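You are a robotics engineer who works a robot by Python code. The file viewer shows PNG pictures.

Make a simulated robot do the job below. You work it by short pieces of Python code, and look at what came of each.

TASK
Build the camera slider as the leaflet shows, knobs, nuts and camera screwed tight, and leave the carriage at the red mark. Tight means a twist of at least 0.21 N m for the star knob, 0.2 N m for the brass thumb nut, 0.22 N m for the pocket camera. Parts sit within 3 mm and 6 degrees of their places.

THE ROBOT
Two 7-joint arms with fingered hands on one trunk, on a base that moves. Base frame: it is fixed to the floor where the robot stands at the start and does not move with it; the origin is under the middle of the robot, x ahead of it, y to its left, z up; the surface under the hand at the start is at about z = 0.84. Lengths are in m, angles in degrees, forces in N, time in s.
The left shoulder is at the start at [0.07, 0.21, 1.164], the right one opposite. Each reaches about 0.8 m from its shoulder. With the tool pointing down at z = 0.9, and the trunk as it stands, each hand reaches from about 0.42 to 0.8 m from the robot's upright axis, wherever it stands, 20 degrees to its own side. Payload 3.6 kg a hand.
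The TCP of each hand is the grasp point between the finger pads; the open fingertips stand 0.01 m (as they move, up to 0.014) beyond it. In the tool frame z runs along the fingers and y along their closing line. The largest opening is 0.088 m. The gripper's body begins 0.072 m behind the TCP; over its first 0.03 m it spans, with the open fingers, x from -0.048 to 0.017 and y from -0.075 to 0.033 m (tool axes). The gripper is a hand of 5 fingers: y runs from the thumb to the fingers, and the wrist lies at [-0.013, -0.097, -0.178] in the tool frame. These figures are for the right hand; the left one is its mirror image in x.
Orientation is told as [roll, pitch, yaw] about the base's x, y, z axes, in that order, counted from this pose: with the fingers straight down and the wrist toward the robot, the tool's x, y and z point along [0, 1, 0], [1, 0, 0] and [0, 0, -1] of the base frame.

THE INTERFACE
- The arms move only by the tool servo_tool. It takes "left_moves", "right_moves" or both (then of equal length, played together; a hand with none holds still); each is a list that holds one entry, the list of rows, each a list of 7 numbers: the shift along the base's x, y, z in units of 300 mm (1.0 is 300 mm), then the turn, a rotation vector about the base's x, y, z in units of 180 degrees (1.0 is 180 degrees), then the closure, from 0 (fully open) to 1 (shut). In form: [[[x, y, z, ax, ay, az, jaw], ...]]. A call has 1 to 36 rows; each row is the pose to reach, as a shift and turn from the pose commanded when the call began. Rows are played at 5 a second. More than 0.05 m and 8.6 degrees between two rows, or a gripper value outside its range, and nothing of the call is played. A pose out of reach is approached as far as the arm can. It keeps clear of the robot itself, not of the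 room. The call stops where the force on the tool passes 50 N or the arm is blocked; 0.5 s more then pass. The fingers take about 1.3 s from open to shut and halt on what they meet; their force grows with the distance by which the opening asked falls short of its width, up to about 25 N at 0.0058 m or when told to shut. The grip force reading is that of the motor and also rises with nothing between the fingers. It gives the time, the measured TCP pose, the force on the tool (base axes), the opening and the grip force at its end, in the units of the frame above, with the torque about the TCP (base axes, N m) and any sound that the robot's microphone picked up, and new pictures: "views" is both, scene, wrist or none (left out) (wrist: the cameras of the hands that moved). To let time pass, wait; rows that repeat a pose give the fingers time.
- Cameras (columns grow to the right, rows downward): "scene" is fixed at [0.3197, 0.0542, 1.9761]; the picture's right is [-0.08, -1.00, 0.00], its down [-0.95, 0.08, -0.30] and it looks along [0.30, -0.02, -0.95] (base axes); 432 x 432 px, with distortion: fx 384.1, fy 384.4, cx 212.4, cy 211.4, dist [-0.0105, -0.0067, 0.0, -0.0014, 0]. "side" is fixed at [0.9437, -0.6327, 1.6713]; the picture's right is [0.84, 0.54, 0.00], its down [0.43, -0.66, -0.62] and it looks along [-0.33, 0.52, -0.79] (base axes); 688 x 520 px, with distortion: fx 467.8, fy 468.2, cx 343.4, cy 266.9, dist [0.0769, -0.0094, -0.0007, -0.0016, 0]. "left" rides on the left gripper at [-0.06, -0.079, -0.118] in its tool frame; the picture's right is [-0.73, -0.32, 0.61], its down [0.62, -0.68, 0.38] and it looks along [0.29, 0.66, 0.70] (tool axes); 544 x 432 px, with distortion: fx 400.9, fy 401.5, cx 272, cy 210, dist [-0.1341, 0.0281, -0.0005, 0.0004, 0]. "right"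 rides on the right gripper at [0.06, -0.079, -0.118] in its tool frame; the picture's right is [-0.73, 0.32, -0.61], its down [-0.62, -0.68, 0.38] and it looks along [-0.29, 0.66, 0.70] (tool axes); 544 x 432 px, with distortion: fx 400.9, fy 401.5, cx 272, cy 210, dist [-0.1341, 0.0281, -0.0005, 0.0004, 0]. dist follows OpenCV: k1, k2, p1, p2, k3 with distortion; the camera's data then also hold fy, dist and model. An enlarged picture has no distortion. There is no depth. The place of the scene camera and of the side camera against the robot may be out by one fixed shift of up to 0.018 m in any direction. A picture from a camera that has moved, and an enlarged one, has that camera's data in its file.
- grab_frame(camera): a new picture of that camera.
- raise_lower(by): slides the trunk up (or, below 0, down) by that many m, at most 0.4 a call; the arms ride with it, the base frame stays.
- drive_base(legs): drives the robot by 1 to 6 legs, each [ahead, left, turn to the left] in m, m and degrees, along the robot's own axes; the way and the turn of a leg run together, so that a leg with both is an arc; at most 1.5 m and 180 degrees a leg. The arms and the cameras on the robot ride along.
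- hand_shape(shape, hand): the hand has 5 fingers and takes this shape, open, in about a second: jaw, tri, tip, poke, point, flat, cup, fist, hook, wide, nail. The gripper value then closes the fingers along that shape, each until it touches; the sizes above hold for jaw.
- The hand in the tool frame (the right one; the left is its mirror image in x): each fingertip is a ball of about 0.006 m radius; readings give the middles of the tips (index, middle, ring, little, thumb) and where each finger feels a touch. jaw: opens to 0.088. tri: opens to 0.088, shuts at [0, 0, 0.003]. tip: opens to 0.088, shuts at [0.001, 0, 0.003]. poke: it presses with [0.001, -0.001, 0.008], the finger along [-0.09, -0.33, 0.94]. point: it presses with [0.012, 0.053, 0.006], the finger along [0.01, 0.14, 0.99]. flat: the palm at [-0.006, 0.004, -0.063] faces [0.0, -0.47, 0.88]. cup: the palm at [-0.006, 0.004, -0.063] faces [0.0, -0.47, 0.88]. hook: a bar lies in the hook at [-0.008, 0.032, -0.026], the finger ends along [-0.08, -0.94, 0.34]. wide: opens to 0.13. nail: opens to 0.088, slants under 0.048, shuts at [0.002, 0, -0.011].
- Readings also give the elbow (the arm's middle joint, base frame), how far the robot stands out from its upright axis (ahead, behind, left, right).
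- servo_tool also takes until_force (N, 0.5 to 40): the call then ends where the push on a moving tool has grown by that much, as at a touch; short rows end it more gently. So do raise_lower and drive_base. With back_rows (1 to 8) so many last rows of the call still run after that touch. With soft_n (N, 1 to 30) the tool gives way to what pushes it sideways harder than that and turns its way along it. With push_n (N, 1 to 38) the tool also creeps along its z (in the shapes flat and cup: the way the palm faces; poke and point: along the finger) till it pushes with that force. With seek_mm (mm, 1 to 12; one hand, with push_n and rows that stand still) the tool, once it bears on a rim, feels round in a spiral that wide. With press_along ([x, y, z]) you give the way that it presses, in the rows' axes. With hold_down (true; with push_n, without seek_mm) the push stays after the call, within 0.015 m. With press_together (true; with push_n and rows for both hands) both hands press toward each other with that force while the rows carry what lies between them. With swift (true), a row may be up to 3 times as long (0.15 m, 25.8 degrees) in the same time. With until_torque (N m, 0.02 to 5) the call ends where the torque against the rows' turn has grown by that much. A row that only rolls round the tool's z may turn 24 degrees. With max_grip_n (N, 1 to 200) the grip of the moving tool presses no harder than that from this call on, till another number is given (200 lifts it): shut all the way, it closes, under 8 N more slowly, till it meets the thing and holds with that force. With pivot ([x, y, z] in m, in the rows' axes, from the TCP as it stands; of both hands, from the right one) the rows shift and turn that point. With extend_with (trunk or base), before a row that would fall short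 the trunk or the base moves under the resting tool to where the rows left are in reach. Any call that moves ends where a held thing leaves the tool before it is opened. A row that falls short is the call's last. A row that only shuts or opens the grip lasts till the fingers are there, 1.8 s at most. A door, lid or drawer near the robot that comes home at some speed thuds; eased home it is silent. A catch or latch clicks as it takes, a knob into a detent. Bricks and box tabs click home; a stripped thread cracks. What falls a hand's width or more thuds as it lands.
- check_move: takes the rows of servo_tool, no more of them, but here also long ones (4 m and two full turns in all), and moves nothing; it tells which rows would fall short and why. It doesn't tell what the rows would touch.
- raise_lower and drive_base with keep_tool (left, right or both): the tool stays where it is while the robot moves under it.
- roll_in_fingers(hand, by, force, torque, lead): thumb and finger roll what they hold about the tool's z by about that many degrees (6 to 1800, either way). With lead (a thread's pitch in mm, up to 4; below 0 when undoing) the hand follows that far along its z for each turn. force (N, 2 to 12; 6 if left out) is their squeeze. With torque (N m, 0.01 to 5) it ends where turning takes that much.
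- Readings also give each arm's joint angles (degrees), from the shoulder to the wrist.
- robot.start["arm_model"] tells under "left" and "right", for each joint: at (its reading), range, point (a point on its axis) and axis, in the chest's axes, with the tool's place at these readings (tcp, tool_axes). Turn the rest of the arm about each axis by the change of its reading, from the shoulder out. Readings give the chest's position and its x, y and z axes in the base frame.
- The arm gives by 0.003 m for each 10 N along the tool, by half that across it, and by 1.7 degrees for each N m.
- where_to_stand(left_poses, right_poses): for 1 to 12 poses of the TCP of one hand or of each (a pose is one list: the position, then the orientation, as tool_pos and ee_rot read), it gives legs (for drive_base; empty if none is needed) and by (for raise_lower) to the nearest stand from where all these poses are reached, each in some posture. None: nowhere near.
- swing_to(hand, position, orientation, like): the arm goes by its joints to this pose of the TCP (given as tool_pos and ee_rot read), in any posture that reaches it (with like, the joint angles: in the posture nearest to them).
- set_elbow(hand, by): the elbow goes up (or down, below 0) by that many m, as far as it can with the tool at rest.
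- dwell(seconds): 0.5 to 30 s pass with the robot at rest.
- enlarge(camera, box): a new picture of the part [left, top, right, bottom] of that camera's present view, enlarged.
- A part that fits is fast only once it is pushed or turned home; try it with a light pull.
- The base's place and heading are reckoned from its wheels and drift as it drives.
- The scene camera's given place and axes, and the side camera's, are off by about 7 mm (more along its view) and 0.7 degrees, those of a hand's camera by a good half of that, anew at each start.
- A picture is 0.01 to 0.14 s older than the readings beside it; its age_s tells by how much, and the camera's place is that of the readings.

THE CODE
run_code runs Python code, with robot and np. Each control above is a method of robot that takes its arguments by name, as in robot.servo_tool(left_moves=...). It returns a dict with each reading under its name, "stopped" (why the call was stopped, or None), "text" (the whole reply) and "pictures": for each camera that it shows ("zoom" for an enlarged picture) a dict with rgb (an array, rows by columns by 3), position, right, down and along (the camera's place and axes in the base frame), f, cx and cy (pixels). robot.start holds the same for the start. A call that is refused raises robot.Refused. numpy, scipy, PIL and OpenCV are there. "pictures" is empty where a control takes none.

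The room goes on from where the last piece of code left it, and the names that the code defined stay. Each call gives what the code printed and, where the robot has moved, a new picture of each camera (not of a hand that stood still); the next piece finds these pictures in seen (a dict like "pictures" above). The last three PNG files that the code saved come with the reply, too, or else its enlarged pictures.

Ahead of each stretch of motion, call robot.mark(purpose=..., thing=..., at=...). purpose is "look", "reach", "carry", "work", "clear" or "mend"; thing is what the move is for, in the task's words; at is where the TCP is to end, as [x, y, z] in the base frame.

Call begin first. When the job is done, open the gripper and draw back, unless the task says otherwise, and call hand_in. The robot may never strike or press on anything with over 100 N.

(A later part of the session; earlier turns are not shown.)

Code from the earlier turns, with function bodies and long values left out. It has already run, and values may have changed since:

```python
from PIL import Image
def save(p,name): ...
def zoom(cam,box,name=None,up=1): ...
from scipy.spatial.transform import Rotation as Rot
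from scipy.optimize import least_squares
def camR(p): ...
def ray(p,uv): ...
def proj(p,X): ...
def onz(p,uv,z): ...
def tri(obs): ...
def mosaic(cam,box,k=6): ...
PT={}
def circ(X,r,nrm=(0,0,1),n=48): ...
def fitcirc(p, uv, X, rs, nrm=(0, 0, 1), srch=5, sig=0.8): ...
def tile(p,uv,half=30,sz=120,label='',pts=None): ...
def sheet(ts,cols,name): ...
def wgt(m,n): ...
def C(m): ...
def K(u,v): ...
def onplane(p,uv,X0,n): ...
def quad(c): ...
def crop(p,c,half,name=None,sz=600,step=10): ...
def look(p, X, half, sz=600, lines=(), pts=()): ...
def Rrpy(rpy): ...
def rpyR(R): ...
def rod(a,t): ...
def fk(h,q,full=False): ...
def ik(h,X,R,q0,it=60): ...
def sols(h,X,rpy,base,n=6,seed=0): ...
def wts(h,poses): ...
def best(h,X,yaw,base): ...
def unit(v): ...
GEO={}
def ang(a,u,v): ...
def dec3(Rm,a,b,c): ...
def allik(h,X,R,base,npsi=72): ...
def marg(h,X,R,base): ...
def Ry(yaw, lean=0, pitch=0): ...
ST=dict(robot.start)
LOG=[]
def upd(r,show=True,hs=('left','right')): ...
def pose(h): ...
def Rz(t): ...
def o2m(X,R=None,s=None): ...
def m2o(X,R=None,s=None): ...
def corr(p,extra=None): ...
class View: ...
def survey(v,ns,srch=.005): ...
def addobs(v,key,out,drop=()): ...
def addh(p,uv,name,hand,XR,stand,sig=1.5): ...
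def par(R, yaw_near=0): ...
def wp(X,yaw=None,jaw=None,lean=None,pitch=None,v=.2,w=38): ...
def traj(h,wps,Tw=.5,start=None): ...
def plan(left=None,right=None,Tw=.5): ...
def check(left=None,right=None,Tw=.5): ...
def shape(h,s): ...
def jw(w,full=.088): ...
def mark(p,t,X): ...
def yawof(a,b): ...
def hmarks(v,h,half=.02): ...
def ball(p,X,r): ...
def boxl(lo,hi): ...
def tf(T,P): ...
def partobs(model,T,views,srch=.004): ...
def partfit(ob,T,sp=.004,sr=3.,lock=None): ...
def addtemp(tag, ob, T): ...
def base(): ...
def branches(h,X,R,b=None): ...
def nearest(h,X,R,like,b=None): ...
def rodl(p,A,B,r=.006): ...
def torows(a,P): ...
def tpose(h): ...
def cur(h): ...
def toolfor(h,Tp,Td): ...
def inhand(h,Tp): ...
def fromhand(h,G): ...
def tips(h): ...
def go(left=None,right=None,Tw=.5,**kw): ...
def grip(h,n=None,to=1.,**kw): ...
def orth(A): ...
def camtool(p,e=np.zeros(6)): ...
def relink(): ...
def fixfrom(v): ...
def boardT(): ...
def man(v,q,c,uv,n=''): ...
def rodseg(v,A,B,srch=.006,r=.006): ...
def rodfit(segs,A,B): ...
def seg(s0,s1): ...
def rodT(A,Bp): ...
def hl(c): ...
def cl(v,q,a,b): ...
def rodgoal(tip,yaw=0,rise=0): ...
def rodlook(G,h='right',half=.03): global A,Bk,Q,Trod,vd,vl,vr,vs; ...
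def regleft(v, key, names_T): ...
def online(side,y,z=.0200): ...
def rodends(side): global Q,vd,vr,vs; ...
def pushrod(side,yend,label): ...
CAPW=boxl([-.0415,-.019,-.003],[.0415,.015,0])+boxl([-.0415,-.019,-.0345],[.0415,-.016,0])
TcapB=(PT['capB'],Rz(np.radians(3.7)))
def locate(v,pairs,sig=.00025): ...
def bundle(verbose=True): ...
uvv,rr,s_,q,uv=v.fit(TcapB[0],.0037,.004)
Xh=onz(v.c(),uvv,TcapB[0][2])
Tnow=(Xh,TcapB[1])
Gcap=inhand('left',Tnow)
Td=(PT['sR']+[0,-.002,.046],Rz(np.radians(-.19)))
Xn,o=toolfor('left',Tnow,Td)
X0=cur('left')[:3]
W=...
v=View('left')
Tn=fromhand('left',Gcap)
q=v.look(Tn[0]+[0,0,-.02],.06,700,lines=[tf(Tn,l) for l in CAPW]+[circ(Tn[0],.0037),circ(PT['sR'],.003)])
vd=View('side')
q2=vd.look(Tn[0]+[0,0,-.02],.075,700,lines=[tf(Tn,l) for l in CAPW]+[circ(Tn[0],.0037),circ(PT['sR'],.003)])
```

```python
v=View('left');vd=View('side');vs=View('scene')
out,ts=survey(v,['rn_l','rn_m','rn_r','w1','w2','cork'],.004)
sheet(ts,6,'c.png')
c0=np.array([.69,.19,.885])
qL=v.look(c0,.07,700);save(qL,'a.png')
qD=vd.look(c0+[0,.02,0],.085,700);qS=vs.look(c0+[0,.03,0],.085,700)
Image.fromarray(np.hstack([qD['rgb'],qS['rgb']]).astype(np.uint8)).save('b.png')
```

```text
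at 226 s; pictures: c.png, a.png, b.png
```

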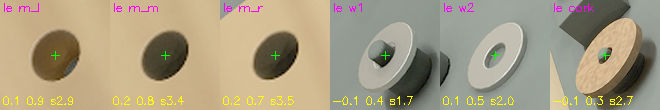

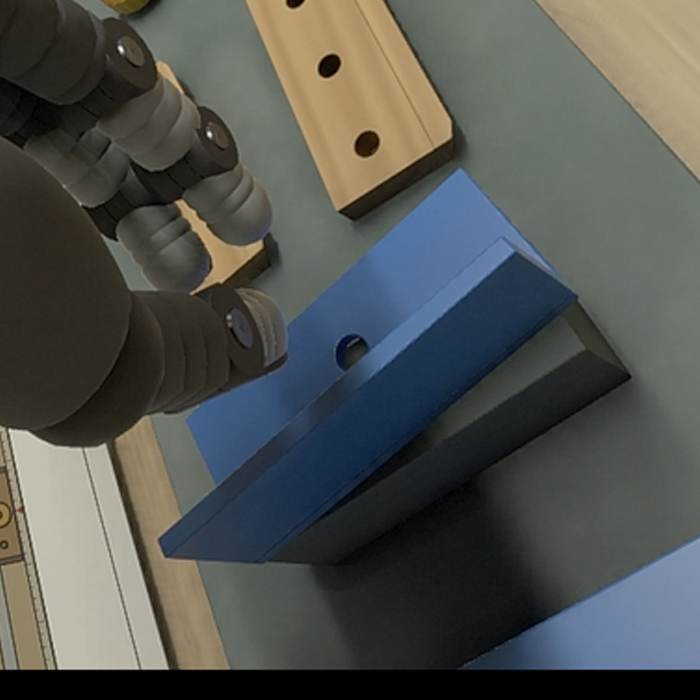

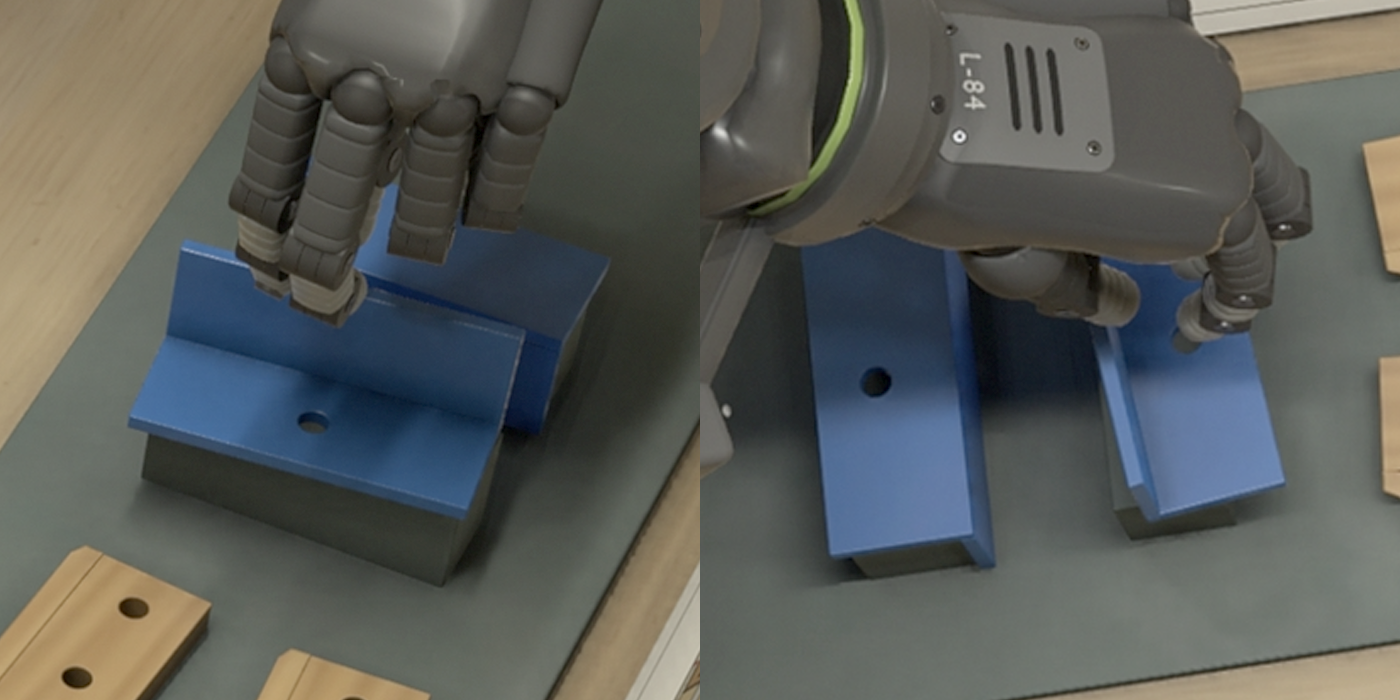

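```python
locate(v,[(n,out[n]) for n in out])
v_=v
ob=[man(v,qL,[0,0,-.003],(350,352),'h'),man(v,qL,[-.0415,.015,-.003],(460,168),'a'),man(v,qL,[.0415,.015,-.003],(187,421),'b'),
    man(v,qL,[-.0415,-.016,-.0345],(503,237),'c'),man(v,qL,[-.0415,-.019,-.0345],(517,250),'d'),man(v,qL,[.0415,-.016,-.0345],(160,541),'e'),man(v,qL,[.0415,-.019,-.0345],(163,556),'f'),man(v,qL,[-.0415,-.019,0],(578,299),'g'),
    man(vd,qD,[0,0,-.003],(313,421),'h'),man(vd,qD,[-.0415,.015,-.003],(131,415),'a'),man(vd,qD,[.0415,.015,-.003],(468,503),'b'),man(vd,qD,[-.0415,-.016,-.0345],(182,247),'c'),man(vd,qD,[.0415,-.016,-.0345],(521,336),'e'),
    man(vs,qS,[-.0415,.015,-.003],(583,484),'a')]
RX=Rot.from_euler('x',180,degrees=True).as_matrix()
TB2=partfit(ob,(np.array([.69,.188,.8766]),Rz(np.radians(12))@RX),.01,10)
# support
def g(vv,q,uv,z): return onz(vv.c(),vv.tov(q,uv),z)
print('sup top corner L',g(v,qL,(586,349),.8766),'bottom',g(v,qL,(632,376),.8458))
print('side bottoms',g(vd,qD,(142,477),.8458),g(vd,qD,(441,586),.8458))
print('scene bottoms',g(vs,qS,(430,540),.8458),g(vs,qS,(537,525),.8458))
print('tri corner',tri([(v.c(),v.tov(qL,(632,376))),(vs.c(),vs.tov(qS,(430,540)))]) if True else '')
```

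```text
res mm [[0.07, -0.12], [-0.03, -0.1], [-0.04, -0.07], [0.05, 0.14], [-0.09, 0.0], [0.04, 0.1]]
left true-read [-0.1  0.1  0.3] true [0.6872 0.1873 0.934 ]
part at [0.6917 0.1876 0.8756] rpy [177.91  -0.52  10.22] res {'leh': [1.07, 0.51], 'lea': [0.2, 0.23], 'leb': [-0.09, -0.61], 'lec': [0.05, 0.13], 'led': [-0.26, 0.22], 'lee': [-0.96, 0.49], 'lef': [-0.3, 0.63], 'leg': [0.18, -0.39], 'sih': [-0.21, 1.09], 'sia': [-0.52, 1.04], 'sib': [-0.62, 1.5], 'sic': [0.01, -1.54], 'sie': [0.02, -1.93], 'sca': [0.53, -0.62]}
sup top corner L [0.651  0.2083 0.8766] bottom [0.6513 0.2076 0.8458]
side bottoms [0.6531 0.1824 0.8458] [0.7318 0.1877 0.8458]
scene bottoms [0.6516 0.2082 0.8458] [0.653  0.1815 0.8458]
tri corner (array([0.6511, 0.208 , 0.8474]), [0.06, 0.06])
at 226 s; pictures: none, as the robot has not moved
```

```python
cs=[o[0].c() for o in ob]
def capmodel(c,d):
    L,yf,yo,H,t=d
    x=np.sign(c[0])*L; y={0:0,.015:yf,-.016:yo+t,-.019:yo}[round(c[1],4)]; z={0:0,-.003:-t,-.0345:-H}[round(c[2],4)]
    return np.array([x,y,z])
d0=np.array([.0415,.015,-.019,.0345,.003])
def res(x):
    T2=(TB2[0]+x[:3],Rz(x[3])@Rz(np.radians(10.2))@RX);d=d0+x[4:]
    return np.array([(proj(c,tf(T2,capmodel(o[1],d)))-o[2])/c['f']*np.dot(tf(T2,o[1])-c['position'],c['along'])*1000 for c,o in zip(cs,ob)])
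s=least_squares(lambda x:res(x).ravel(),np.zeros(9),x_scale=1e-3)
print(TB2[0]+s.x[:3],10.2+np.degrees(s.x[3]),(d0+s.x[4:])*1e3);print(res(s.x).round(2).tolist())
```

```text
[0.6917 0.1874 0.8769] 10.232783533171387 [ 41.6029  13.9982 -19.8674  31.0461   3.2232]
[[0.2, -0.01], [0.16, 0.17], [-0.22, -0.02], [-0.08, -0.0], [-0.31, 0.19], [-0.26, 0.1], [0.41, 0.41], [0.03, -0.52], [-0.08, 0.11], [-0.28, -0.47], [-0.25, 0.59], [-0.23, -0.15], [-0.18, 0.05], [-0.3, -0.69]]
at 226 s; pictures: none, as the robot has not moved
```

```python
for i,l in enumerate(LOG):
    for h in('left','right'):
        if h+'_touch' in l and l[h+'_touch'] and l[h+'_touch'][4] is not None:
            print(i,l['t'],h,l.get(h+'_shape'),'w',l[h+'_grip_width'],'g',l[h+'_finger_force'],'tips',[(np.array(l[h+'_fingertips'][j])*1e3).round(1).tolist() for j in (0,1,4)],'touch',[None if l[h+'_touch'][j] is None else (np.array(l[h+'_touch'][j])*1e3).round(1).tolist() for j in (0,1,4)])
print(LOG[-2]['text'])
print(LOG[-1]['text'])
```

```text
.8, -14.4], [9.0, 44.3, 3.9], [-2.3, -45.1, -12.7]]
29 109.1 left wide w 0.0852 g 21.8 tips [[-4.9, 51.8, -0.3], [8.9, 47.9, 3.9], [-0.6, -50.7, 1.1]] touch [[-6.8, 45.5, -14.2], [9.7, 44.6, 4.1], [-1.5, -45.7, -10.9]]
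30 114.1 left wide w 0.0852 g 22.3 tips [[-4.9, 51.8, -0.3], [8.9, 47.9, 3.9], [-0.6, -50.7, 1.1]] touch [[-7.1, 45.2, -14.4], [9.3, 45.2, 4.4], [-0.9, -44.8, -11.9]]
31 115.5 left wide w 0.0852 g 21.5 tips [[-4.9, 51.8, -0.3], [8.9, 47.9, 3.9], [-0.6, -50.7, 1.1]] touch [[-6.9, 45.0, -14.4], [9.4, 45.3, 3.4], [-0.8, -45.1, -11.9]]
32 116.7 left wide w 0.0852 g 21.6 tips [[-4.9, 51.8, -0.3], [8.9, 47.9, 3.9], [-0.6, -50.7, 1.1]] touch [[-6.6, 45.9, -14.5], [9.6, 44.4, 4.2], [-1.2, -44.6, -11.7]]
32 116.7 right tri w 0.008 g 8.1 tips [[6.4, 8.9, 2.6], [-7.0, 9.3, 4.1], [0.3, -11.2, 1.5]] touch [[6.5, 4.6, 3.0], [-7.8, 6.4, 3.3], [0.4, -5.6, 1.7]]
33 119.9 left wide w 0.0852 g 22.0 tips [[-4.9, 51.8, -0.3], [8.9, 47.9, 3.9], [-0.6, -50.7, 1.1]] touch [[-6.6, 45.7, -13.2], [8.3, 44.5, 4.5], [-1.4, -44.7, -11.2]]
33 119.9 right tri w 0.0072 g 8.8 tips [[6.4, 8.9, 2.6], [-7.6, 9.2, 3.0], [0.3, -11.2, 1.5]] touch [[7.2, 5.9, 3.6], [-7.0, 4.4, 3.1], [-0.1, -7.3, 2.2]]
34 121.5 left wide w 0.0852 g 22.2 tips [[-4.7, 50.1, 1.5], [8.9, 47.9, 3.9], [-0.6, -50.7, 1.1]] touch [[-6.3, 45.0, -14.0], [8.8, 45.6, 4.3], [-0.7, -45.5, -10.9]]
34 121.5 right tri w 0.0058 g 7.2 tips [[7.3, 7.2, 3.7], [-7.8, 7.6, 2.9], [-1.1, -11.1, 3.1]] touch [[7.6, 5.5, 3.2], [-7.4, 5.2, 3.6], [-1.4, -8.1, 3.0]]
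35 124.8 right tri w 0.007 g 8.1 tips [[6.4, 7.5, 2.7], [-7.8, 7.6, 2.9], [-0.9, -11.6, 2.7]] touch [[6.5, 5.9, 2.9], [-8.3, 5.2, 3.3], [-0.9, -7.2, 2.0]]
36 130.1 right tri w 0.0071 g 7.9 tips [[7.3, 9.0, 2.8], [-7.3, 8.5, 3.0], [0.0, -9.5, 1.6]] touch [[6.8, 4.5, 3.0], [-7.3, 4.6, 2.4], [-0.4, -6.6, 1.7]]
37 138.3 right tri w 0.0079 g 8.2 tips [[8.0, 7.5, 3.6], [-7.4, 7.7, 3.1], [0.0, -9.5, 1.6]] touch [[7.6, 4.8, 3.2], [-6.3, 5.3, 2.8], [0.4, -7.8, 2.5]]
40 144.7 left wide w 0.0965 g 15.1 tips [[-3.7, 50.8, -0.2], [8.7, 51.1, 0.2], [-0.9, -46.8, 1.1]] touch [[-5.1, 46.6, -12.0], [9.4, 46.7, 0.9], [0.3, -43.3, -4.4]]
41 145.5 left wide w 0.0862 g 9.6 tips [[-5.0, 52.1, -0.2], [8.8, 50.9, 1.7], [-0.2, -49.4, 0.7]] touch [[-5.7, 47.6, -10.7], [8.9, 46.6, 2.2], [-0.2, -43.1, -11.0]]
42 146.8 left wide w 0.0838 g 8.6 tips [[-5.1, 54.2, 0.5], [9.6, 52.6, 1.5], [-0.8, -47.6, 1.1]] touch [[-6.1, 47.5, -11.4], [9.3, 46.4, 2.3], [-1.0, -43.3, -9.9]]
43 148.7 left wide w 0.0845 g 9.4 tips [[-4.6, 52.3, -0.1], [9.6, 52.6, 1.5], [-0.8, -47.6, 1.1]] touch [[-4.8, 46.5, -8.2], [8.6, 46.8, 2.5], [-0.7, -43.0, -9.3]]
44 151.6 left wide w 0.0861 g 9.1 tips [[-4.6, 52.3, -0.1], [7.3, 51.3, 1.7], [0.4, -48.3, 1.1]] touch [[-4.2, 48.4, -9.8], [7.6, 48.5, 2.5], [-0.7, -41.4, -8.2]]
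47 160.7 right tri w 0.0118 g 8.4 tips [[6.9, 12.8, 2.9], [-7.8, 12.7, 3.3], [-0.3, -6.7, 2.2]] touch [[6.6, 8.4, 2.8], [-8.3, 9.1, 2.6], [-0.7, -3.3, 1.8]]
48 168.0 right tri w 0.0114 g 8.0 tips [[6.9, 12.8, 2.9], [-7.8, 12.7, 3.3], [-0.3, -6.7, 2.2]] touch [[6.5, 9.1, 2.5], [-7.5, 9.0, 1.9], [0.4, -2.9, 1.4]]
49 172.7 right tri w 0.0113 g 7.8 tips [[6.9, 12.8, 2.9], [-7.8, 12.7, 3.3], [-0.3, -6.7, 2.2]] touch [[7.2, 9.2, 1.6], [-7.8, 8.8, 1.5], [-0.4, -3.2, 1.9]]
50 177.3 right tri w 0.0108 g 7.7 tips [[7.9, 12.3, 2.8], [-7.8, 12.7, 3.3], [-0.4, -7.8, 1.4]] touch [[7.7, 9.3, 3.1], [-7.7, 8.3, 2.5], [0.0, -2.4, 1.7]]
51 179.6 right tri w 0.0107 g 8.1 tips [[7.9, 12.3, 2.8], [-7.5, 12.1, 2.3], [-0.4, -7.8, 1.4]] touch [[7.9, 8.9, 1.5], [-8.0, 9.2, 3.0], [0.2, -2.7, 2.0]]
52 182.7 right tri w 0.0106 g 7.9 tips [[7.9, 12.3, 2.8], [-7.5, 12.1, 2.3], [-0.4, -7.8, 1.4]] touch [[7.7, 8.5, 2.6], [-8.3, 8.1, 3.5], [0.3, -3.2, 2.2]]
55 196.9 left wide w 0.0899 g 9.0 tips [[-5.4, 50.8, 0.7], [8.9, 48.7, 3.2], [-0.1, -51.7, -0.6]] touch [[-6.0, 44.7, -10.1], [9.3, 45.0, 2.7], [-1.6, -44.5, -9.8]]
56 198.7 left wide w 0.0874 g 9.2 tips [[-4.7, 52.2, 0.9], [9.1, 48.6, 3.8], [1.0, -53.3, 0.1]] touch [[-6.1, 44.4, -7.1], [8.8, 44.1, 3.5], [0.2, -46.1, -5.5]]
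57 200.0 left wide w 0.0827 g 11.0 tips [[-4.7, 52.2, 0.9], [9.1, 48.6, 3.8], [0.8, -51.1, 0.5]] touch [[-6.1, 44.8, -5.8], [8.9, 44.4, 4.3], [0.2, -45.0, -7.6]]
58 201.2 left wide w 0.0883 g 10.9 tips [[-5.4, 49.7, 2.5], [8.8, 48.5, 4.7], [-0.4, -50.8, 1.4]] touch [[-5.8, 44.4, -2.7], [9.5, 43.6, 3.7], [0.0, -46.6, -3.3]]
59 203.6 left wide w 0.0862 g 11.2 tips [[-5.3, 51.2, 2.1], [9.2, 49.3, 3.8], [-0.4, -50.8, 1.4]] touch [[-5.8, 45.7, -3.6], [9.5, 44.9, 4.2], [0.0, -45.1, -2.3]]
61 207.8 left wide w 0.0923 g 15.8 tips [[-4.7, 52.9, 0.4], [8.8, 50.4, 3.7], [0.5, -51.2, 1.8]] touch [[-5.8, 46.5, -13.9], [8.3, 44.4, 3.9], [-0.5, -44.7, -13.4]]
62 209.8 left wide w 0.0849 g 16.2 tips [[-5.5, 52.0, -0.3], [8.8, 50.4, 3.7], [0.5, -51.2, 1.8]] touch [[-6.0, 45.4, -13.4], [9.4, 45.7, 3.5], [-0.5, -43.8, -10.7]]
63 212.8 left wide w 0.0847 g 15.6 tips [[-5.5, 52.0, -0.3], [8.8, 50.4, 3.7], [-0.5, -50.5, 1.6]] touch [[-5.8, 47.4, -12.1], [9.0, 45.7, 2.7], [-0.9, -42.5, -12.1]]
68 224.0 left tri w 0.0289 g 9.1 tips [[-7.3, 21.0, 3.4], [7.3, 19.4, 4.4], [-0.4, -22.2, 2.6]] touch [[-6.6, 16.5, 4.0], [6.2, 15.9, 4.0], [0.1, -17.4, 2.4]]
t: 224.0
left_tool_pos: [0.6909, 0.1958, 0.8776]
left_ee_rot: [0.1, 0.0, -86.5]
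left_ft_force: [-0.1, -0.4, -0.3]
left_mean force: [0.12, -0.43, 0.04]
left_ft_torque: [0.0, 0.05, 0.02]
left_grip_width: 0.0289
left_finger_force: 9.1
left_shape: tri
left_fingertips: [[-0.0073, 0.021, 0.0034], [0.0073, 0.0194, 0.0044], [0.022, -0.0062, -0.0507], [0.03, -0.0073, -0.056], [-0.0004, -0.0222, 0.0026]]
left_touch: [[-0.0066, 0.0165, 0.004], [0.0062, 0.0159, 0.004], -, -, [0.0001, -0.0174, 0.0024]]
left_joint angles: [82.3, 50.6, -101.7, 58.8, 134.2, -68.9, -91.9]
left_elbow: [0.4187, 0.3067, 1.1436]
right_tool_pos: [0.5691, -0.5601, 0.9707]
right_ee_rot: [-0.2, 5.0, -0.1]
right_ft_force: [-0.4, 0.7, 0.3]
right_mean force: [-0.04, -0.11, 0.41]
right_ft_torque: [0.01, 0.02, -0.01]
right_grip_width: 0.0228
right_finger_force: 0.1
right_shape: tri
right_fingertips: [[0.0081, 0.0174, 0.0043], [-0.0076, 0.0163, 0.0029], [-0.021, -0.0059, -0.0459], [-0.031, -0.007, -0.0522], [-0.0002, -0.0169, 0.0019]]
right_joint angles: [78.7, 95.0, -83.4, 114.8, 76.1, -55.3, 24.1]
right_elbow: [0.2011, -0.6456, 1.1795]
left joints allow a turn about the tool's z of: [10.0, -50.0]
trunk travel left (down, up): [-0.715, 0.225]
robot x, y, heading: [0.1305, -0.1259, 0.0]
stands out: [0.614, 0.267, 0.498, 0.579]
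chest position: [0.1335, -0.1251, 1.1782]
chest axes: [[1.0, -0.0035, -0.0024], [0.0035, 1.0, 0.0005], [0.0024, -0.0005, 1.0]]
t: 225.6
left_tool_pos: [0.6873, 0.1872, 0.9337]
left_ee_rot: [0.0, 0.0, -86.4]
left_ft_force: [0.5, 0.0, 0.1]
left_ft_torque: [-0.01, 0.0, 0.01]
left_grip_width: 0.0067
left_finger_force: 0.1
left_shape: tri
left_fingertips: [[-0.0076, 0.0107, 0.0043], [0.0075, 0.0102, 0.0035], [0.0206, -0.0062, -0.0467], [0.0309, -0.007, -0.0522], [-0.0008, -0.0099, 0.0032]]
left_joint angles: [88.9, 54.1, -101.2, 66.6, 131.9, -71.3, -84.3]
left_elbow: [0.4075, 0.3177, 1.1676]
right_tool_pos: [0.5715, -0.5607, 0.9703]
right_ee_rot: [-0.2, 5.0, -0.1]
right_ft_force: [0.7, -0.2, 0.7]
right_ft_torque: [-0.03, -0.02, 0.05]
right_grip_width: 0.0228
right_finger_force: 0.0
right_shape: tri
right_fingertips: [[0.0081, 0.0174, 0.0043], [-0.0076, 0.0163, 0.0029], [-0.021, -0.0059, -0.0459], [-0.031, -0.007, -0.0522], [-0.0002, -0.0169, 0.0019]]
right_joint angles: [78.6, 94.8, -83.5, 114.7, 76.0, -55.2, 24.2]
right_elbow: [0.2035, -0.6437, 1.1838]
left joints allow a turn about the tool's z of: [10.0, -180.0]
trunk travel left (down, up): [-0.715, 0.225]
robot x, y, heading: [0.1305, -0.1259, 0.0]
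stands out: [0.609, 0.267, 0.509, 0.578]
chest position: [0.1337, -0.1229, 1.1779]
chest axes: [[1.0, -0.0034, -0.0033], [0.0034, 1.0, -0.0001], [0.0033, 0.0001, 1.0]]
stopped in row 6 (left hand): the held thing left the tool; the commanded pose is now the measured one
at 226 s; pictures: none, as the robot has not moved
```

```python
print(GEO['left']['rg'].tolist(),GEO['right']['rg'].tolist())
TB2=(np.array([.6917,.1874,.8769]),Rz(np.radians(10.23))@RX)
def capw(L=.0416,yf=.014,yo=-.0199,H=.031,t=.0032):
    return boxl([-L,yo,-t],[L,yf,0])+boxl([-L,yo,-H],[L,yo+t,0])
CAPW=capw()
Pp_=tf(TB2,[-.0256,-.0183,-.019]);print(Pp_)
ql=np.array(ST['left_joint angles']);qr=np.array(ST['right_joint angles'])
for le_ in(30,40,45,50,55):
    R=Ry(-79.77,le_);print('pick lean',le_,nearest('left',Pp_-R[:,2]*.003,R,ql))
print('place R',nearest('right',np.array([.531,-.375,.905]),Ry(90),qr))
print('pickA 94',nearest('left',np.array([.688,.26,.881]),Ry(93.7),ql));branches('left',np.array([.688,.26,.881]),Ry(93.7))
for X in([.62,-.08,.99],[.62,-.15,.99],[.55,-.12,1.02],[.66,-.12,.98]):
  for yw in(-20,0,20):
    for al in(60,70,80):
        be=135-al
        print(X,yw,al,'L',nearest('left',np.array(X)+[0,.02,.02],Ry(yw,-al),ql),'R',nearest('right',np.array(X),Ry(yw,be),qr))
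```

```text
[[-66.0, 170.0], [-23.0, 147.0], [-147.0, 147.0], [2.0, 144.0], [-164.0, 164.0], [-81.0, 81.0], [-172.0, 172.0]] [[-66.0, 170.0], [-23.0, 147.0], [-147.0, 147.0], [2.0, 144.0], [-164.0, 164.0], [-81.0, 81.0], [-172.0, 172.0]]
[0.6633 0.2009 0.8959]
pick lean 30 (array([  81.,   75., -101.,   99.,  114.,  -30.,  -85.]), 44, array([0.31, 0.38, 1.16]))
pick lean 40 (array([  79.,   78., -102.,  104.,  109.,  -18.,  -87.]), 39, array([0.29, 0.38, 1.15]))
pick lean 45 (array([  77.,   79., -102.,  106.,  106.,  -13.,  -88.]), 37, array([0.28, 0.38, 1.15]))
pick lean 50 (array([  74.,   80., -101.,  108.,  102.,   -7.,  -89.]), 36, array([0.28, 0.38, 1.15]))
pick lean 55 (array([  79.,   80., -110.,  109.,   98.,    1.,  -88.]), 35, array([0.28, 0.38, 1.15]))
place R (array([ 73.,  75., -88., 112., 114., -58., -66.]), 22, array([ 0.3 , -0.62,  1.15]))
pickA 94 (array([ 105.,   36., -141.,   78.,  -96.,   77.,  -44.]), 4, array([0.46, 0.25, 1.22]))
   br 0 3 [ 106.   35. -143.   78.   85.  -76.  136.] [0.46 0.25 1.23] n 1
   br 1 6 [105. -17. 140.  78.   9.  36. -92.] [0.5  0.02 1.23] n 3
[0.62, -0.08, 0.99] -20 60 L (array([  86.,   57., -102.,  109.,  138.,  -18.,   10.]), 25, array([0.39, 0.33, 1.16])) R (array([ 47.,  37., -76., 124., -14., -52., 152.]), 20, array([ 0.4 , -0.49,  1.01]))
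[0.62, -0.08, 0.99] -20 70 L (array([ 63.,  57., -78., 106., 138., -25.,   8.]), 25, array([0.37, 0.33, 1.1 ])) R (array([ 59.,  37., -83., 126.,  -2., -60., 147.]), 18, array([ 0.43, -0.49,  1.05]))
[0.62, -0.08, 0.99] -20 80 L (array([ 46.,  53., -59., 103., 141., -31.,   5.]), 23, array([0.36, 0.32, 1.05])) R (array([ 64.,  34., -83., 126.,  10., -68., 138.]), 12, array([ 0.45, -0.48,  1.06]))
[0.62, -0.08, 0.99] 0 60 L (array([ 113.,   52., -136.,  123.,  156.,   17.,    9.]), 7, array([0.4 , 0.32, 1.24])) R (array([  88.,   39., -119.,  116.,  143.,   31.,   22.]), 20, array([ 0.45, -0.51,  1.16]))
[0.62, -0.08, 0.99] 0 70 L (array([  93.,   60., -117.,  121.,  143.,   13.,   17.]), 21, array([0.38, 0.34, 1.17])) R (array([ 52.,  41., -71., 118.,  25., -33., 114.]), 25, array([ 0.4 , -0.51,  1.03]))
[0.62, -0.08, 0.99] 0 80 L (array([ 59.,  62., -83., 118., 131.,   6.,  21.]), 25, array([0.35, 0.34, 1.09])) R (array([ 66.,  41., -82., 120.,  28., -41., 117.]), 24, array([ 0.43, -0.51,  1.08]))
[0.62, -0.08, 0.99] 20 60 L (array([  81.,   58., -100.,  134.,    7.,  -49.,  153.]), 10, array([0.39, 0.33, 1.14])) R (array([ 59.,  41., -78., 102., 122., -15.,  23.]), 41, array([ 0.42, -0.51,  1.05]))
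[0.62, -0.08, 0.99] 20 70 L (array([ 104.,   51., -133.,  132.,  159.,   49.,   13.]), 4, array([0.41, 0.31, 1.21])) R (array([ 67.,  42., -84., 105.,  95., -17.,  49.]), 38, array([ 0.43, -0.52,  1.09]))
[0.62, -0.08, 0.99] 20 80 L (array([  73.,   59., -104.,  130.,  149.,   43.,    8.]), 14, array([0.37, 0.34, 1.12])) R (array([ 70.,  41., -83., 108.,  76., -26.,  64.]), 36, array([ 0.44, -0.51,  1.1 ]))
[0.62, -0.15, 0.99] -20 60 L (array([  93.,   46., -111.,  109.,  128.,   -7.,   27.]), 34, array([0.43, 0.29, 1.18])) R (array([  78.,   50., -110.,  128.,  156.,   50.,    4.]), 8, array([ 0.41, -0.55,  1.12]))
[0.62, -0.15, 0.99] -20 70 L (array([ 74.,  48., -92., 106., 138., -13.,  13.]), 26, array([0.42, 0.3 , 1.12])) R (array([ 59.,  51., -83., 130.,  -1., -51., 148.]), 13, array([ 0.39, -0.55,  1.07]))
[0.62, -0.15, 0.99] -20 80 L (array([ 56.,  46., -73., 103., 140., -19.,   8.]), 23, array([0.4 , 0.29, 1.06])) R (array([ 65.,  49., -84., 131.,  12., -59., 138.]), 12, array([ 0.41, -0.54,  1.09]))
[0.62, -0.15, 0.99] 0 60 L (array([ 115.,   35., -139.,  122.,  158.,   29.,   19.]), 5, array([0.45, 0.25, 1.27])) R (array([  78.,   54., -107.,  118.,  137.,   17.,   19.]), 25, array([ 0.4 , -0.57,  1.13]))
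[0.62, -0.15, 0.99] 0 70 L (array([  90.,   48., -114.,  121.,  160.,   23.,    3.]), 4, array([0.43, 0.3 , 1.17])) R (array([ 50.,  53., -68., 121.,  37., -25., 104.]), 23, array([ 0.37, -0.56,  1.05]))
[0.62, -0.15, 0.99] 0 80 L (array([  75.,   50., -102.,  118.,  140.,   21.,   18.]), 23, array([0.41, 0.3 , 1.12])) R (array([ 67.,  54., -83., 123.,  35., -32., 110.]), 21, array([ 0.39, -0.56,  1.1 ]))
[0.62, -0.15, 0.99] 20 60 L (array([ 115.,   27., -137.,  130.,    0.,  -57., -164.]), 7, array([0.47, 0.21, 1.28])) R (array([ 42.,  46., -55., 103., 118., -31.,  20.]), 40, array([ 0.37, -0.54,  1.02]))
[0.62, -0.15, 0.99] 20 70 L (array([ 107.,   32., -135.,  130.,  -14.,  -61., -159.]), 12, array([0.47, 0.23, 1.24])) R (array([ 64.,  52., -80., 106., 119., -21.,  24.]), 37, array([ 0.39, -0.56,  1.09]))
[0.62, -0.15, 0.99] 20 80 L (array([  72.,   45., -102.,  127.,  156.,   53.,    2.]), 8, array([0.42, 0.28, 1.1 ])) R (array([ 70.,  52., -82., 110.,  96., -25.,  43.]), 34, array([ 0.4 , -0.56,  1.11]))
[0.55, -0.12, 1.02] -20 60 L (array([  89.,   60., -101.,  127.,   86.,  -14.,   67.]), 16, array([0.38, 0.34, 1.17])) R None
[0.55, -0.12, 1.02] -20 70 L (array([  86.,   60., -104.,  125.,  140.,   -6.,   15.]), 19, array([0.38, 0.34, 1.16])) R None
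[0.55, -0.12, 1.02] -20 80 L (array([ 60.,  60., -79., 122., 144., -12.,   8.]), 19, array([0.36, 0.34, 1.09])) R None
[0.55, -0.12, 1.02] 0 60 L (array([  87.,   60., -101.,  140.,   19.,  -34.,  139.]), 4, array([0.38, 0.34, 1.16])) R (array([  83.,   55., -112.,  135.,  154.,   31.,    2.]), 9, array([ 0.4 , -0.57,  1.15]))
[0.55, -0.12, 1.02] 0 70 L (array([ 104.,   57., -128.,  138.,  158.,   30.,    6.]), 5, array([0.39, 0.33, 1.21])) R (array([ 61.,  55., -81., 137.,  15., -36., 132.]), 6, array([ 0.38, -0.57,  1.09]))
[0.55, -0.12, 1.02] 0 80 L (array([  76.,   62., -102.,  136.,  149.,   24.,    6.]), 8, array([0.36, 0.35, 1.13])) R (array([ 68.,  53., -83., 138.,  27., -47., 123.]), 5, array([ 0.4 , -0.56,  1.1 ]))
[0.55, -0.12, 1.02] 20 60 L None R (array([ 64.,  56., -84., 122., 112.,  -8.,  37.]), 22, array([ 0.38, -0.57,  1.09]))
[0.55, -0.12, 1.02] 20 70 L None R (array([ 67.,  56., -83., 125.,  78., -17.,  69.]), 19, array([ 0.38, -0.57,  1.1 ]))
[0.55, -0.12, 1.02] 20 80 L None R (array([ 73.,  54., -84., 127.,  68., -27.,  78.]), 17, array([ 0.4 , -0.57,  1.12]))
[0.66, -0.12, 0.98] -20 60 L (array([  84.,   47., -100.,   98.,  138.,  -18.,   11.]), 25, array([0.43, 0.29, 1.15])) R (array([  79.,   41., -110.,  118.,  158.,   48.,    6.]), 6, array([ 0.44, -0.52,  1.12]))
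[0.66, -0.12, 0.98] -20 70 L (array([ 66.,  47., -81.,  95., 139., -24.,   8.]), 25, array([0.41, 0.29, 1.09])) R (array([ 59.,  42., -82., 120.,   1., -49., 146.]), 24, array([ 0.41, -0.52,  1.06]))
[0.66, -0.12, 0.98] -20 80 L (array([ 51.,  43., -63.,  92., 138., -31.,   6.]), 26, array([0.4 , 0.28, 1.04])) R (array([ 65.,  40., -83., 120.,  13., -57., 135.]), 23, array([ 0.43, -0.51,  1.07]))
[0.66, -0.12, 0.98] 0 60 L (array([ 108.,   41., -133.,  113.,  154.,   18.,   17.]), 9, array([0.44, 0.27, 1.24])) R (array([  79.,   45., -107.,  108.,  134.,   17.,   26.]), 30, array([ 0.43, -0.53,  1.13]))
[0.66, -0.12, 0.98] 0 70 L (array([  90.,   49., -115.,  111.,  144.,   15.,   19.]), 20, array([0.42, 0.3 , 1.17])) R (array([ 49.,  43., -64., 110.,  43., -27.,  94.]), 33, array([ 0.39, -0.52,  1.03]))
[0.66, -0.12, 0.98] 0 80 L (array([ 65.,  51., -89., 109., 130.,   8.,  24.]), 33, array([0.4 , 0.31, 1.09])) R (array([ 67.,  45., -82., 112.,  38., -31., 106.]), 31, array([ 0.42, -0.53,  1.09]))
[0.66, -0.12, 0.98] 20 60 L (array([ 113.,   32., -138.,  123.,   -4.,  -48., -166.]), 5, array([0.46, 0.24, 1.26])) R (array([ 43.,  35., -51.,  92., 112., -36.,  20.]), 44, array([ 0.39, -0.49,  1.  ]))
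[0.66, -0.12, 0.98] 20 70 L (array([ 104.,   37., -134.,  122.,  -19.,  -50., -159.]), 13, array([0.45, 0.26, 1.22])) R (array([ 61.,  42., -74.,  95., 115., -26.,  24.]), 48, array([ 0.42, -0.52,  1.07]))
[0.66, -0.12, 0.98] 20 80 L (array([  72.,   48., -102.,  120.,  153.,   43.,    7.]), 11, array([0.41, 0.3 , 1.1 ])) R (array([ 71.,  43., -84.,  98., 101., -25.,  38.]), 45, array([ 0.43, -0.52,  1.1 ]))
at 226 s; pictures: none, as the robot has not moved
```

```python
b0=np.array(base())
tests=[('A94','left',[.688,.26,.881],Ry(93.7)),('Lstud-90','left',[.532,.01,.905],Ry(-90)),('Rstud90','right',[.531,-.375,.905],Ry(90)),('Lstud+90','left',[.532,.01,.905],Ry(90)),
('w1 L','left',[.752,-.047,.86],Ry(-20)),('w2 R','right',[.737,-.082,.85],Ry(30)),('knobR','right',[.774,-.389,.865],Ry(0)),('knobL','left',[.666,.015,.865],Ry(-20)),('rail f','left',[.737,.103,.855],Ry(7)),
('railpl far','left',[.573,-.182,.905],Ry(0)),('railpl near','left',[.493,-.182,.905],Ry(0)),('railpl nearR','right',[.493,-.182,.905],Ry(0)),('railpl far-90','left',[.573,-.182,.905],Ry(-90)),('railpl near-90','left',[.493,-.182,.905],Ry(-90)),('rail n+90','left',[.674,.104,.855],Ry(88)),('rail n-90','left',[.674,.104,.855],Ry(-92)),
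('plate','right',[.841,-.133,.86],Ry(30)),('Rstud0','right',[.531,-.372,.92],Ry(0)),('Rstud45','right',[.531,-.372,.92],Ry(45)),('Lstud0','left',[.532,.007,.92],Ry(0))]
print('%16s'%'',[0,.05,.1,.15,.2])
for n,h,X,R in tests: print('%16s'%n,[int(marg(h,X,R,b0+[0,0,0,dz])) for dz in(0,.05,.1,.15,.2)])
```

```text
[0, 0.05, 0.1, 0.15, 0.2]
             A94 [6, 7, 9, 13, 17]
        Lstud-90 [25, 29, 35, 42, 46]
         Rstud90 [26, 33, 35, 40, 43]
        Lstud+90 [5, 4, 5, 4, 4]
            w1 L [38, 41, 45, 41, 24]
            w2 R [35, 33, 29, 23, -99]
           knobR [38, 41, 46, 38, 21]
           knobL [33, 36, 40, 44, 49]
          rail f [31, 34, 37, 41, 39]
      railpl far [17, 16, 14, 13, 15]
     railpl near [12, 10, 9, 7, 7]
    railpl nearR [3, 7, 4, 6, 16]
   railpl far-90 [40, 42, 43, 42, 38]
  railpl near-90 [27, 31, 36, 42, 44]
       rail n+90 [4, 5, 6, 9, 11]
       rail n-90 [25, 27, 27, 24, -99]
           plate [9, -99, -99, -99, -99]
          Rstud0 [2, 6, 12, 19, 28]
         Rstud45 [13, 17, 22, 29, 38]
          Lstud0 [3, 7, 10, 11, 17]
at 226 s; pictures: none, as the robot has not moved
```

```python
Rg=Ry(-79.77,45);Xg=Pp_-Rg[:,2]*.003
W=[wp(Xg-Rg[:,2]*.045+[0,0,.004],yaw=-79.77,lean=45,pitch=0,jaw=jw(.024),v=.1),wp(Xg,v=.06)]
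check(left=W)
mark('mend','blue cap',Xg)
r=go(left=W)
v=View('left');vd=View('side')
q=v.look(Pp_,.05,700,lines=[tf(TB2,l) for l in CAPW]);q2=vd.look(Pp_,.06,700,lines=[tf(TB2,l) for l in CAPW])
Image.fromarray(np.hstack([q['rgb'],q2['rgb']]).astype(np.uint8)).save('a.png')
print((tips('left')-TB2[0])@TB2[1])
```

```text
13 rows: every row is in reach
left fingertips at the last pose, as now bent (base frame): [[0.659, 0.192, 0.89], [0.669, 0.193, 0.901], [0.641, 0.203, 0.946], [0.644, 0.205, 0.957], [0.66, 0.211, 0.896]]
t 228.8 stopped: None
  left [0.6605, 0.2007, 0.8986] [45.1, 0.1, -79.6] F [-0.1, 0.4, -0.4] T [0.0, 0.02, 0.02] w 0.0251 g 0.1 q [77.4, 79.2, -103.8, 106.6, 106.6, -11.4, -89.4]
   | left joints allow a turn about the tool's z of: [160.0, -110.0]
[[-0.0303  0.0003 -0.0144]
 [-0.0206 -0.0001 -0.0245]
 [-0.0466 -0.0245 -0.069 ]
 [-0.0432 -0.0253 -0.0802]
 [-0.0271 -0.0366 -0.0196]]
at 229 s; pictures: scene, left, side, a.png
```

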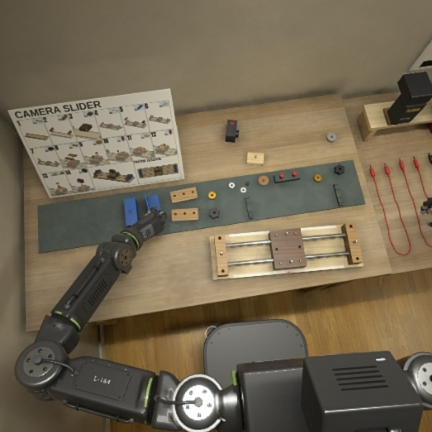

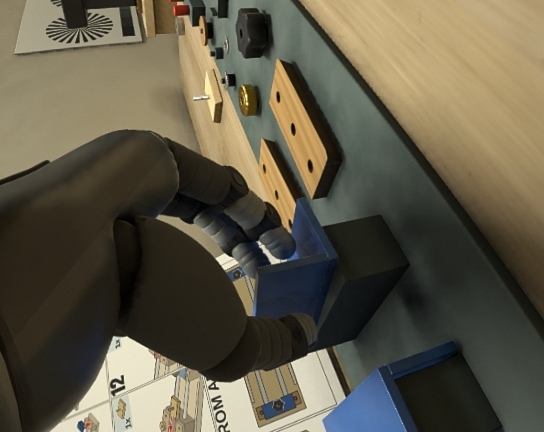

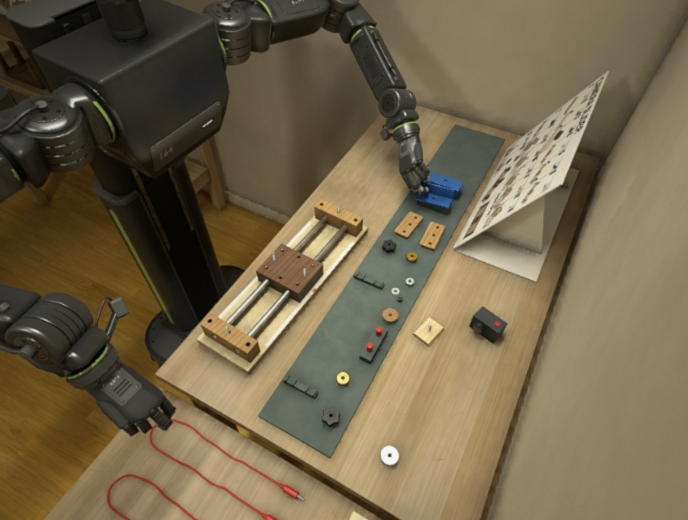

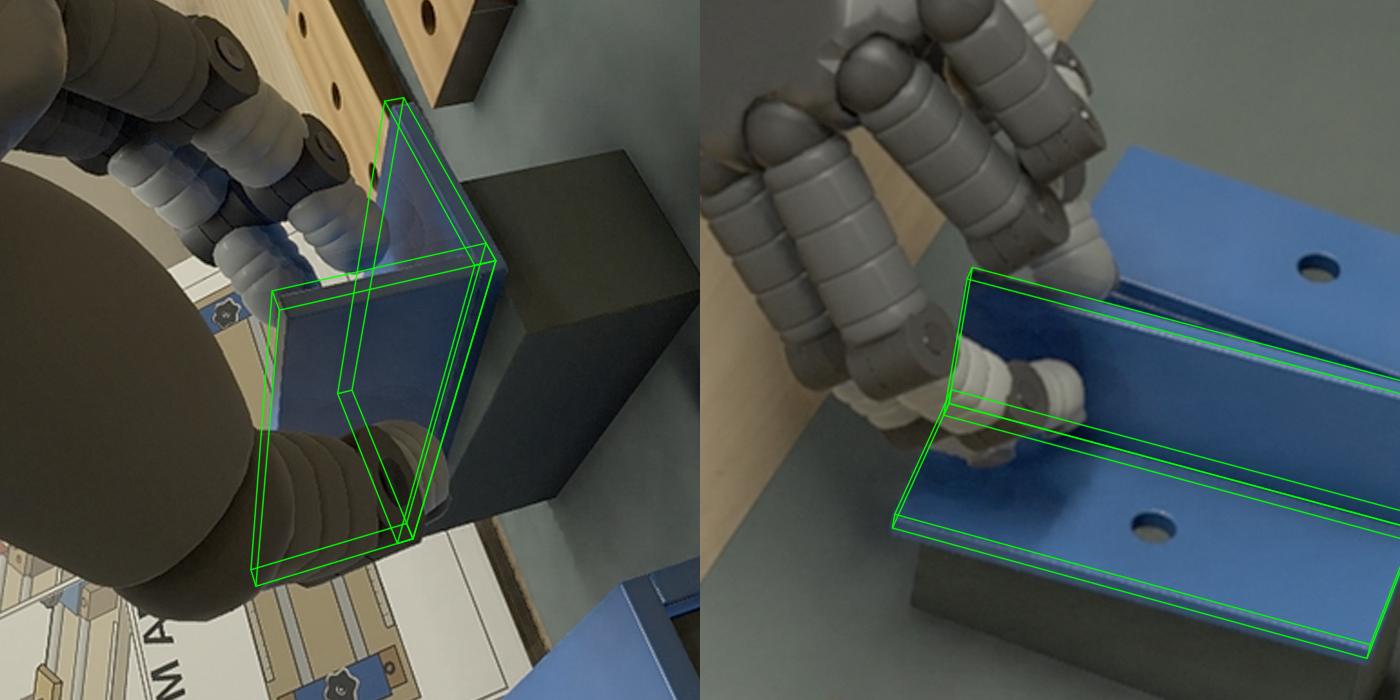

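```python
out,ts=survey(v,['rn_l','rn_m','rn_r','rf_l','rf_m','rf_r','w1','w2','cork'],.003)
sheet(ts,9,'c.png')
TcapA=(np.array([.6875,.2635,.8797]),Rz(np.radians(3.7)))
qa=v.look(tf(TcapA,[-.0416,-.01,-.005]),.028,700,lines=[tf(TcapA,l) for l in CAPW])
qb=vd.look(TcapA[0],.05,700,lines=[tf(TcapA,l) for l in CAPW])
Image.fromarray(np.hstack([qa['rgb'],qb['rgb']]).astype(np.uint8)).save('a.png')
Image.fromarray(np.hstack([qa['clean'],qb['clean']]).astype(np.uint8)).save('b.png')
```

```text
at 229 s; pictures: c.png, a.png, b.png
```

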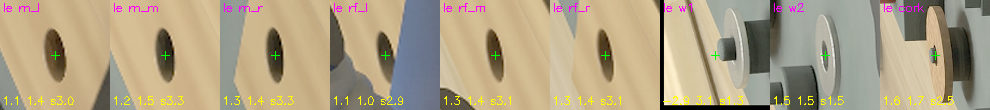

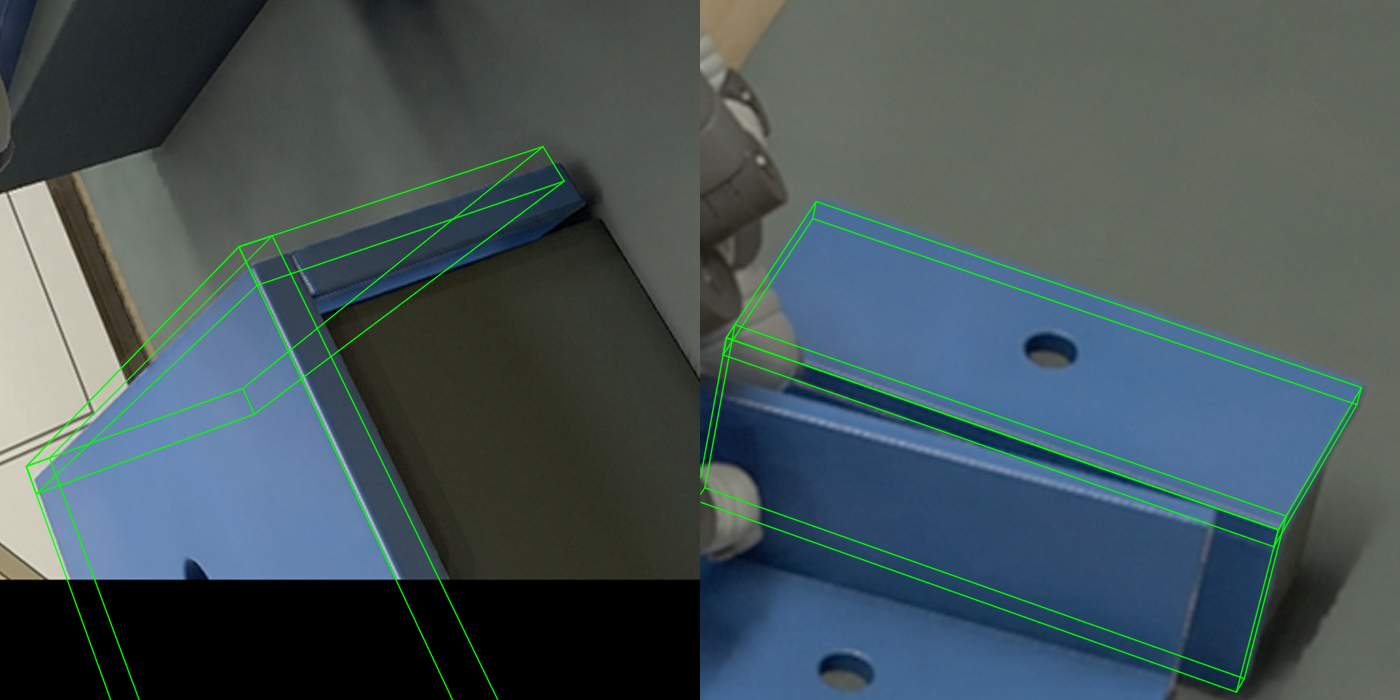

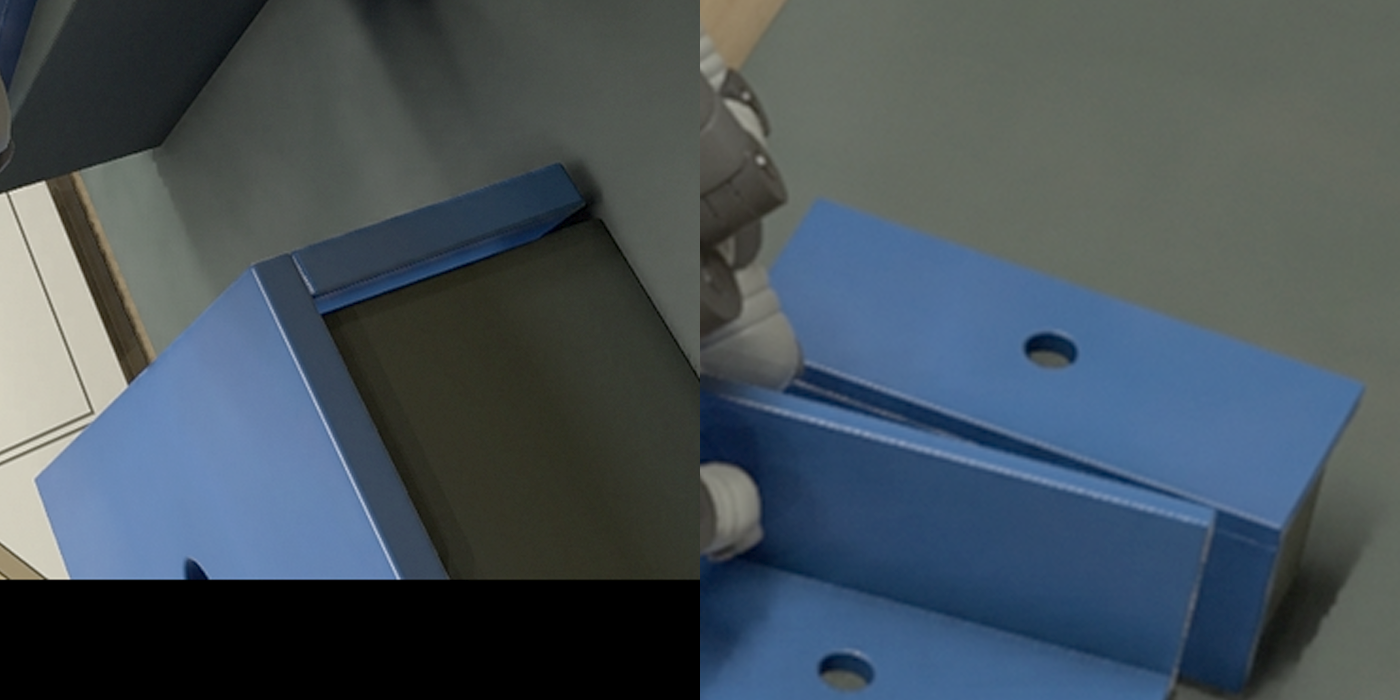

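```python
locate(v,[(n,out[n]) for n in out if n not in('w1','rf_l')])
obA=[man(v,qa,[-.0415,-.019,0],(251,266)),man(v,qa,[-.0415,-.019,-.003],(292,252)),man(v,qa,[-.0415,-.016,-.003],(314,296)),man(v,qa,[-.0415,-.019,-.0345],(562,163)),man(v,qa,[-.0415,-.016,-.0345],(586,205)),man(v,qa,[.0415,-.019,0],(35,480)),
 man(vd,qb,[0,0,0],(350,350)),man(vd,qb,[-.0415,.015,0],(118,198)),man(vd,qb,[.0415,.015,0],(665,385)),man(vd,qb,[.0415,-.019,0],(581,527)),man(vd,qb,[.0415,-.019,-.003],(576,546))]
allob=[(0,o) for o in ob]+[(1,o) for o in obA];cs=[o[0].c() for _,o in allob]
def mkT(x): return [(TB2[0]+x[:3],Rz(x[3])@TB2[1]),(np.r_[TcapA[0][:2]+x[4:6],TB2[0][2]+x[2]+d0[4]+x[11]],Rz(x[6])@TcapA[1])]
def res(x):
    Ts=mkT(x);d=d0+x[7:]
    return np.array([(proj(c,tf(Ts[k],capmodel(o[1],d)))-o[2])/c['f']*np.dot(tf(Ts[k],o[1])-c['position'],c['along'])*1000 for c,(k,o) in zip(cs,allob)])
s=least_squares(lambda x:res(x).ravel(),np.zeros(12),x_scale=1e-3)
Ts=mkT(s.x);print([(T[0],yawof(T[1][:,0]) if False else np.degrees(np.arctan2(T[1][1,0],T[1][0,0]))) for T in Ts],(d0+s.x[7:])*1e3);print(res(s.x).round(2).tolist())
```

```text
res mm [[0.06, -0.04], [0.04, -0.06], [-0.06, 0.04], [0.01, -0.05], [0.04, 0.04], [-0.06, 0.08], [-0.11, -0.07]]
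left true-read [-0.2 -0.3  0.3] true [0.6603 0.2004 0.8989]
[(array([0.6917, 0.1876, 0.8763]), np.float64(10.272588011829574)), (array([0.6876, 0.2638, 0.8799]), np.float64(3.666069099099383))] [ 41.6611  14.1977 -19.7669  31.7366   3.5903]
[[0.42, 0.22], [0.27, 0.23], [-0.11, 0.11], [-0.26, -0.25], [-0.25, 0.21], [-0.43, -0.07], [0.38, 0.57], [0.32, -0.34], [-0.04, 0.2], [-0.33, -0.25], [-0.19, 0.8], [-0.35, -0.01], [-0.15, 0.19], [-0.24, -0.6], [0.05, 0.08], [-0.26, 0.21], [-0.33, 0.14], [-0.04, 0.05], [-0.04, -0.2], [-0.06, -0.06], [0.25, -0.27], [-0.06, 0.01], [-0.21, -0.06], [-0.11, -0.01], [-0.1, 0.01]]
at 229 s; pictures: none, as the robot has not moved
```

```python
CAPW=capw(.04165,.0142,-.0198,.0317,.0037);TB2,TcapA=Ts
r=grip('left',12)
print(ST['left_touch'])
v=View('left')
q=v.look(Pp_,.05,700,lines=[tf(TB2,l) for l in CAPW]);q2=View('side').look(Pp_+[.025,0,0],.06,700,lines=[tf(TB2,l) for l in CAPW])
Image.fromarray(np.hstack([q['rgb'],q2['rgb']]).astype(np.uint8)).save('a.png')
Gcap=inhand('left',TB2)
RL_=Ry(5,-78);Hc=np.array([.66,-.11,.975]);XL_=Hc-RL_@Gcap[0];Th=(Hc,RL_@Gcap[1]);print(XL_,Th)
```

```text
t 230.8 stopped: None
  left [0.6607, 0.2003, 0.8991] [45.1, 0.1, -79.6] F [0.7, -1.2, 0.2] T [-0.03, 0.0, 0.0] w 0.0 g 11.9 q [77.5, 79.2, -103.8, 106.6, 106.6, -11.4, -89.3]
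   | left_mean force: [0.14, 0.16, 0.21]
   | left_touch: [[-0.0087, 0.0004, 0.0041], [0.0074, 0.0, 0.0031], -, -, [0.0003, -0.0043, 0.0023]]
   | right_mean force: [0.08, 0.06, 0.02]
   | left joints allow a turn about the tool's z of: [160.0, -110.0]
   tips [[-0.0078, 0.0032, 0.0043], [0.0075, 0.0037, 0.0034], [0.0205, -0.0063, -0.0515], [0.0296, -0.0075, -0.056], [-0.001, -0.008, 0.0027]]
[[-0.0087, 0.0004, 0.0041], [0.0074, 0.0, 0.0031], None, None, [0.0003, -0.0043, 0.0023]]
[ 0.6388 -0.0772  0.9865] (array([ 0.66 , -0.11 ,  0.975]), array([[ 0.0498,  0.996 ,  0.0748],
       [-0.5438,  0.0898, -0.8344],
       [-0.8377,  0.0009,  0.5461]]))
at 231 s; pictures: scene, left, side, a.png
```

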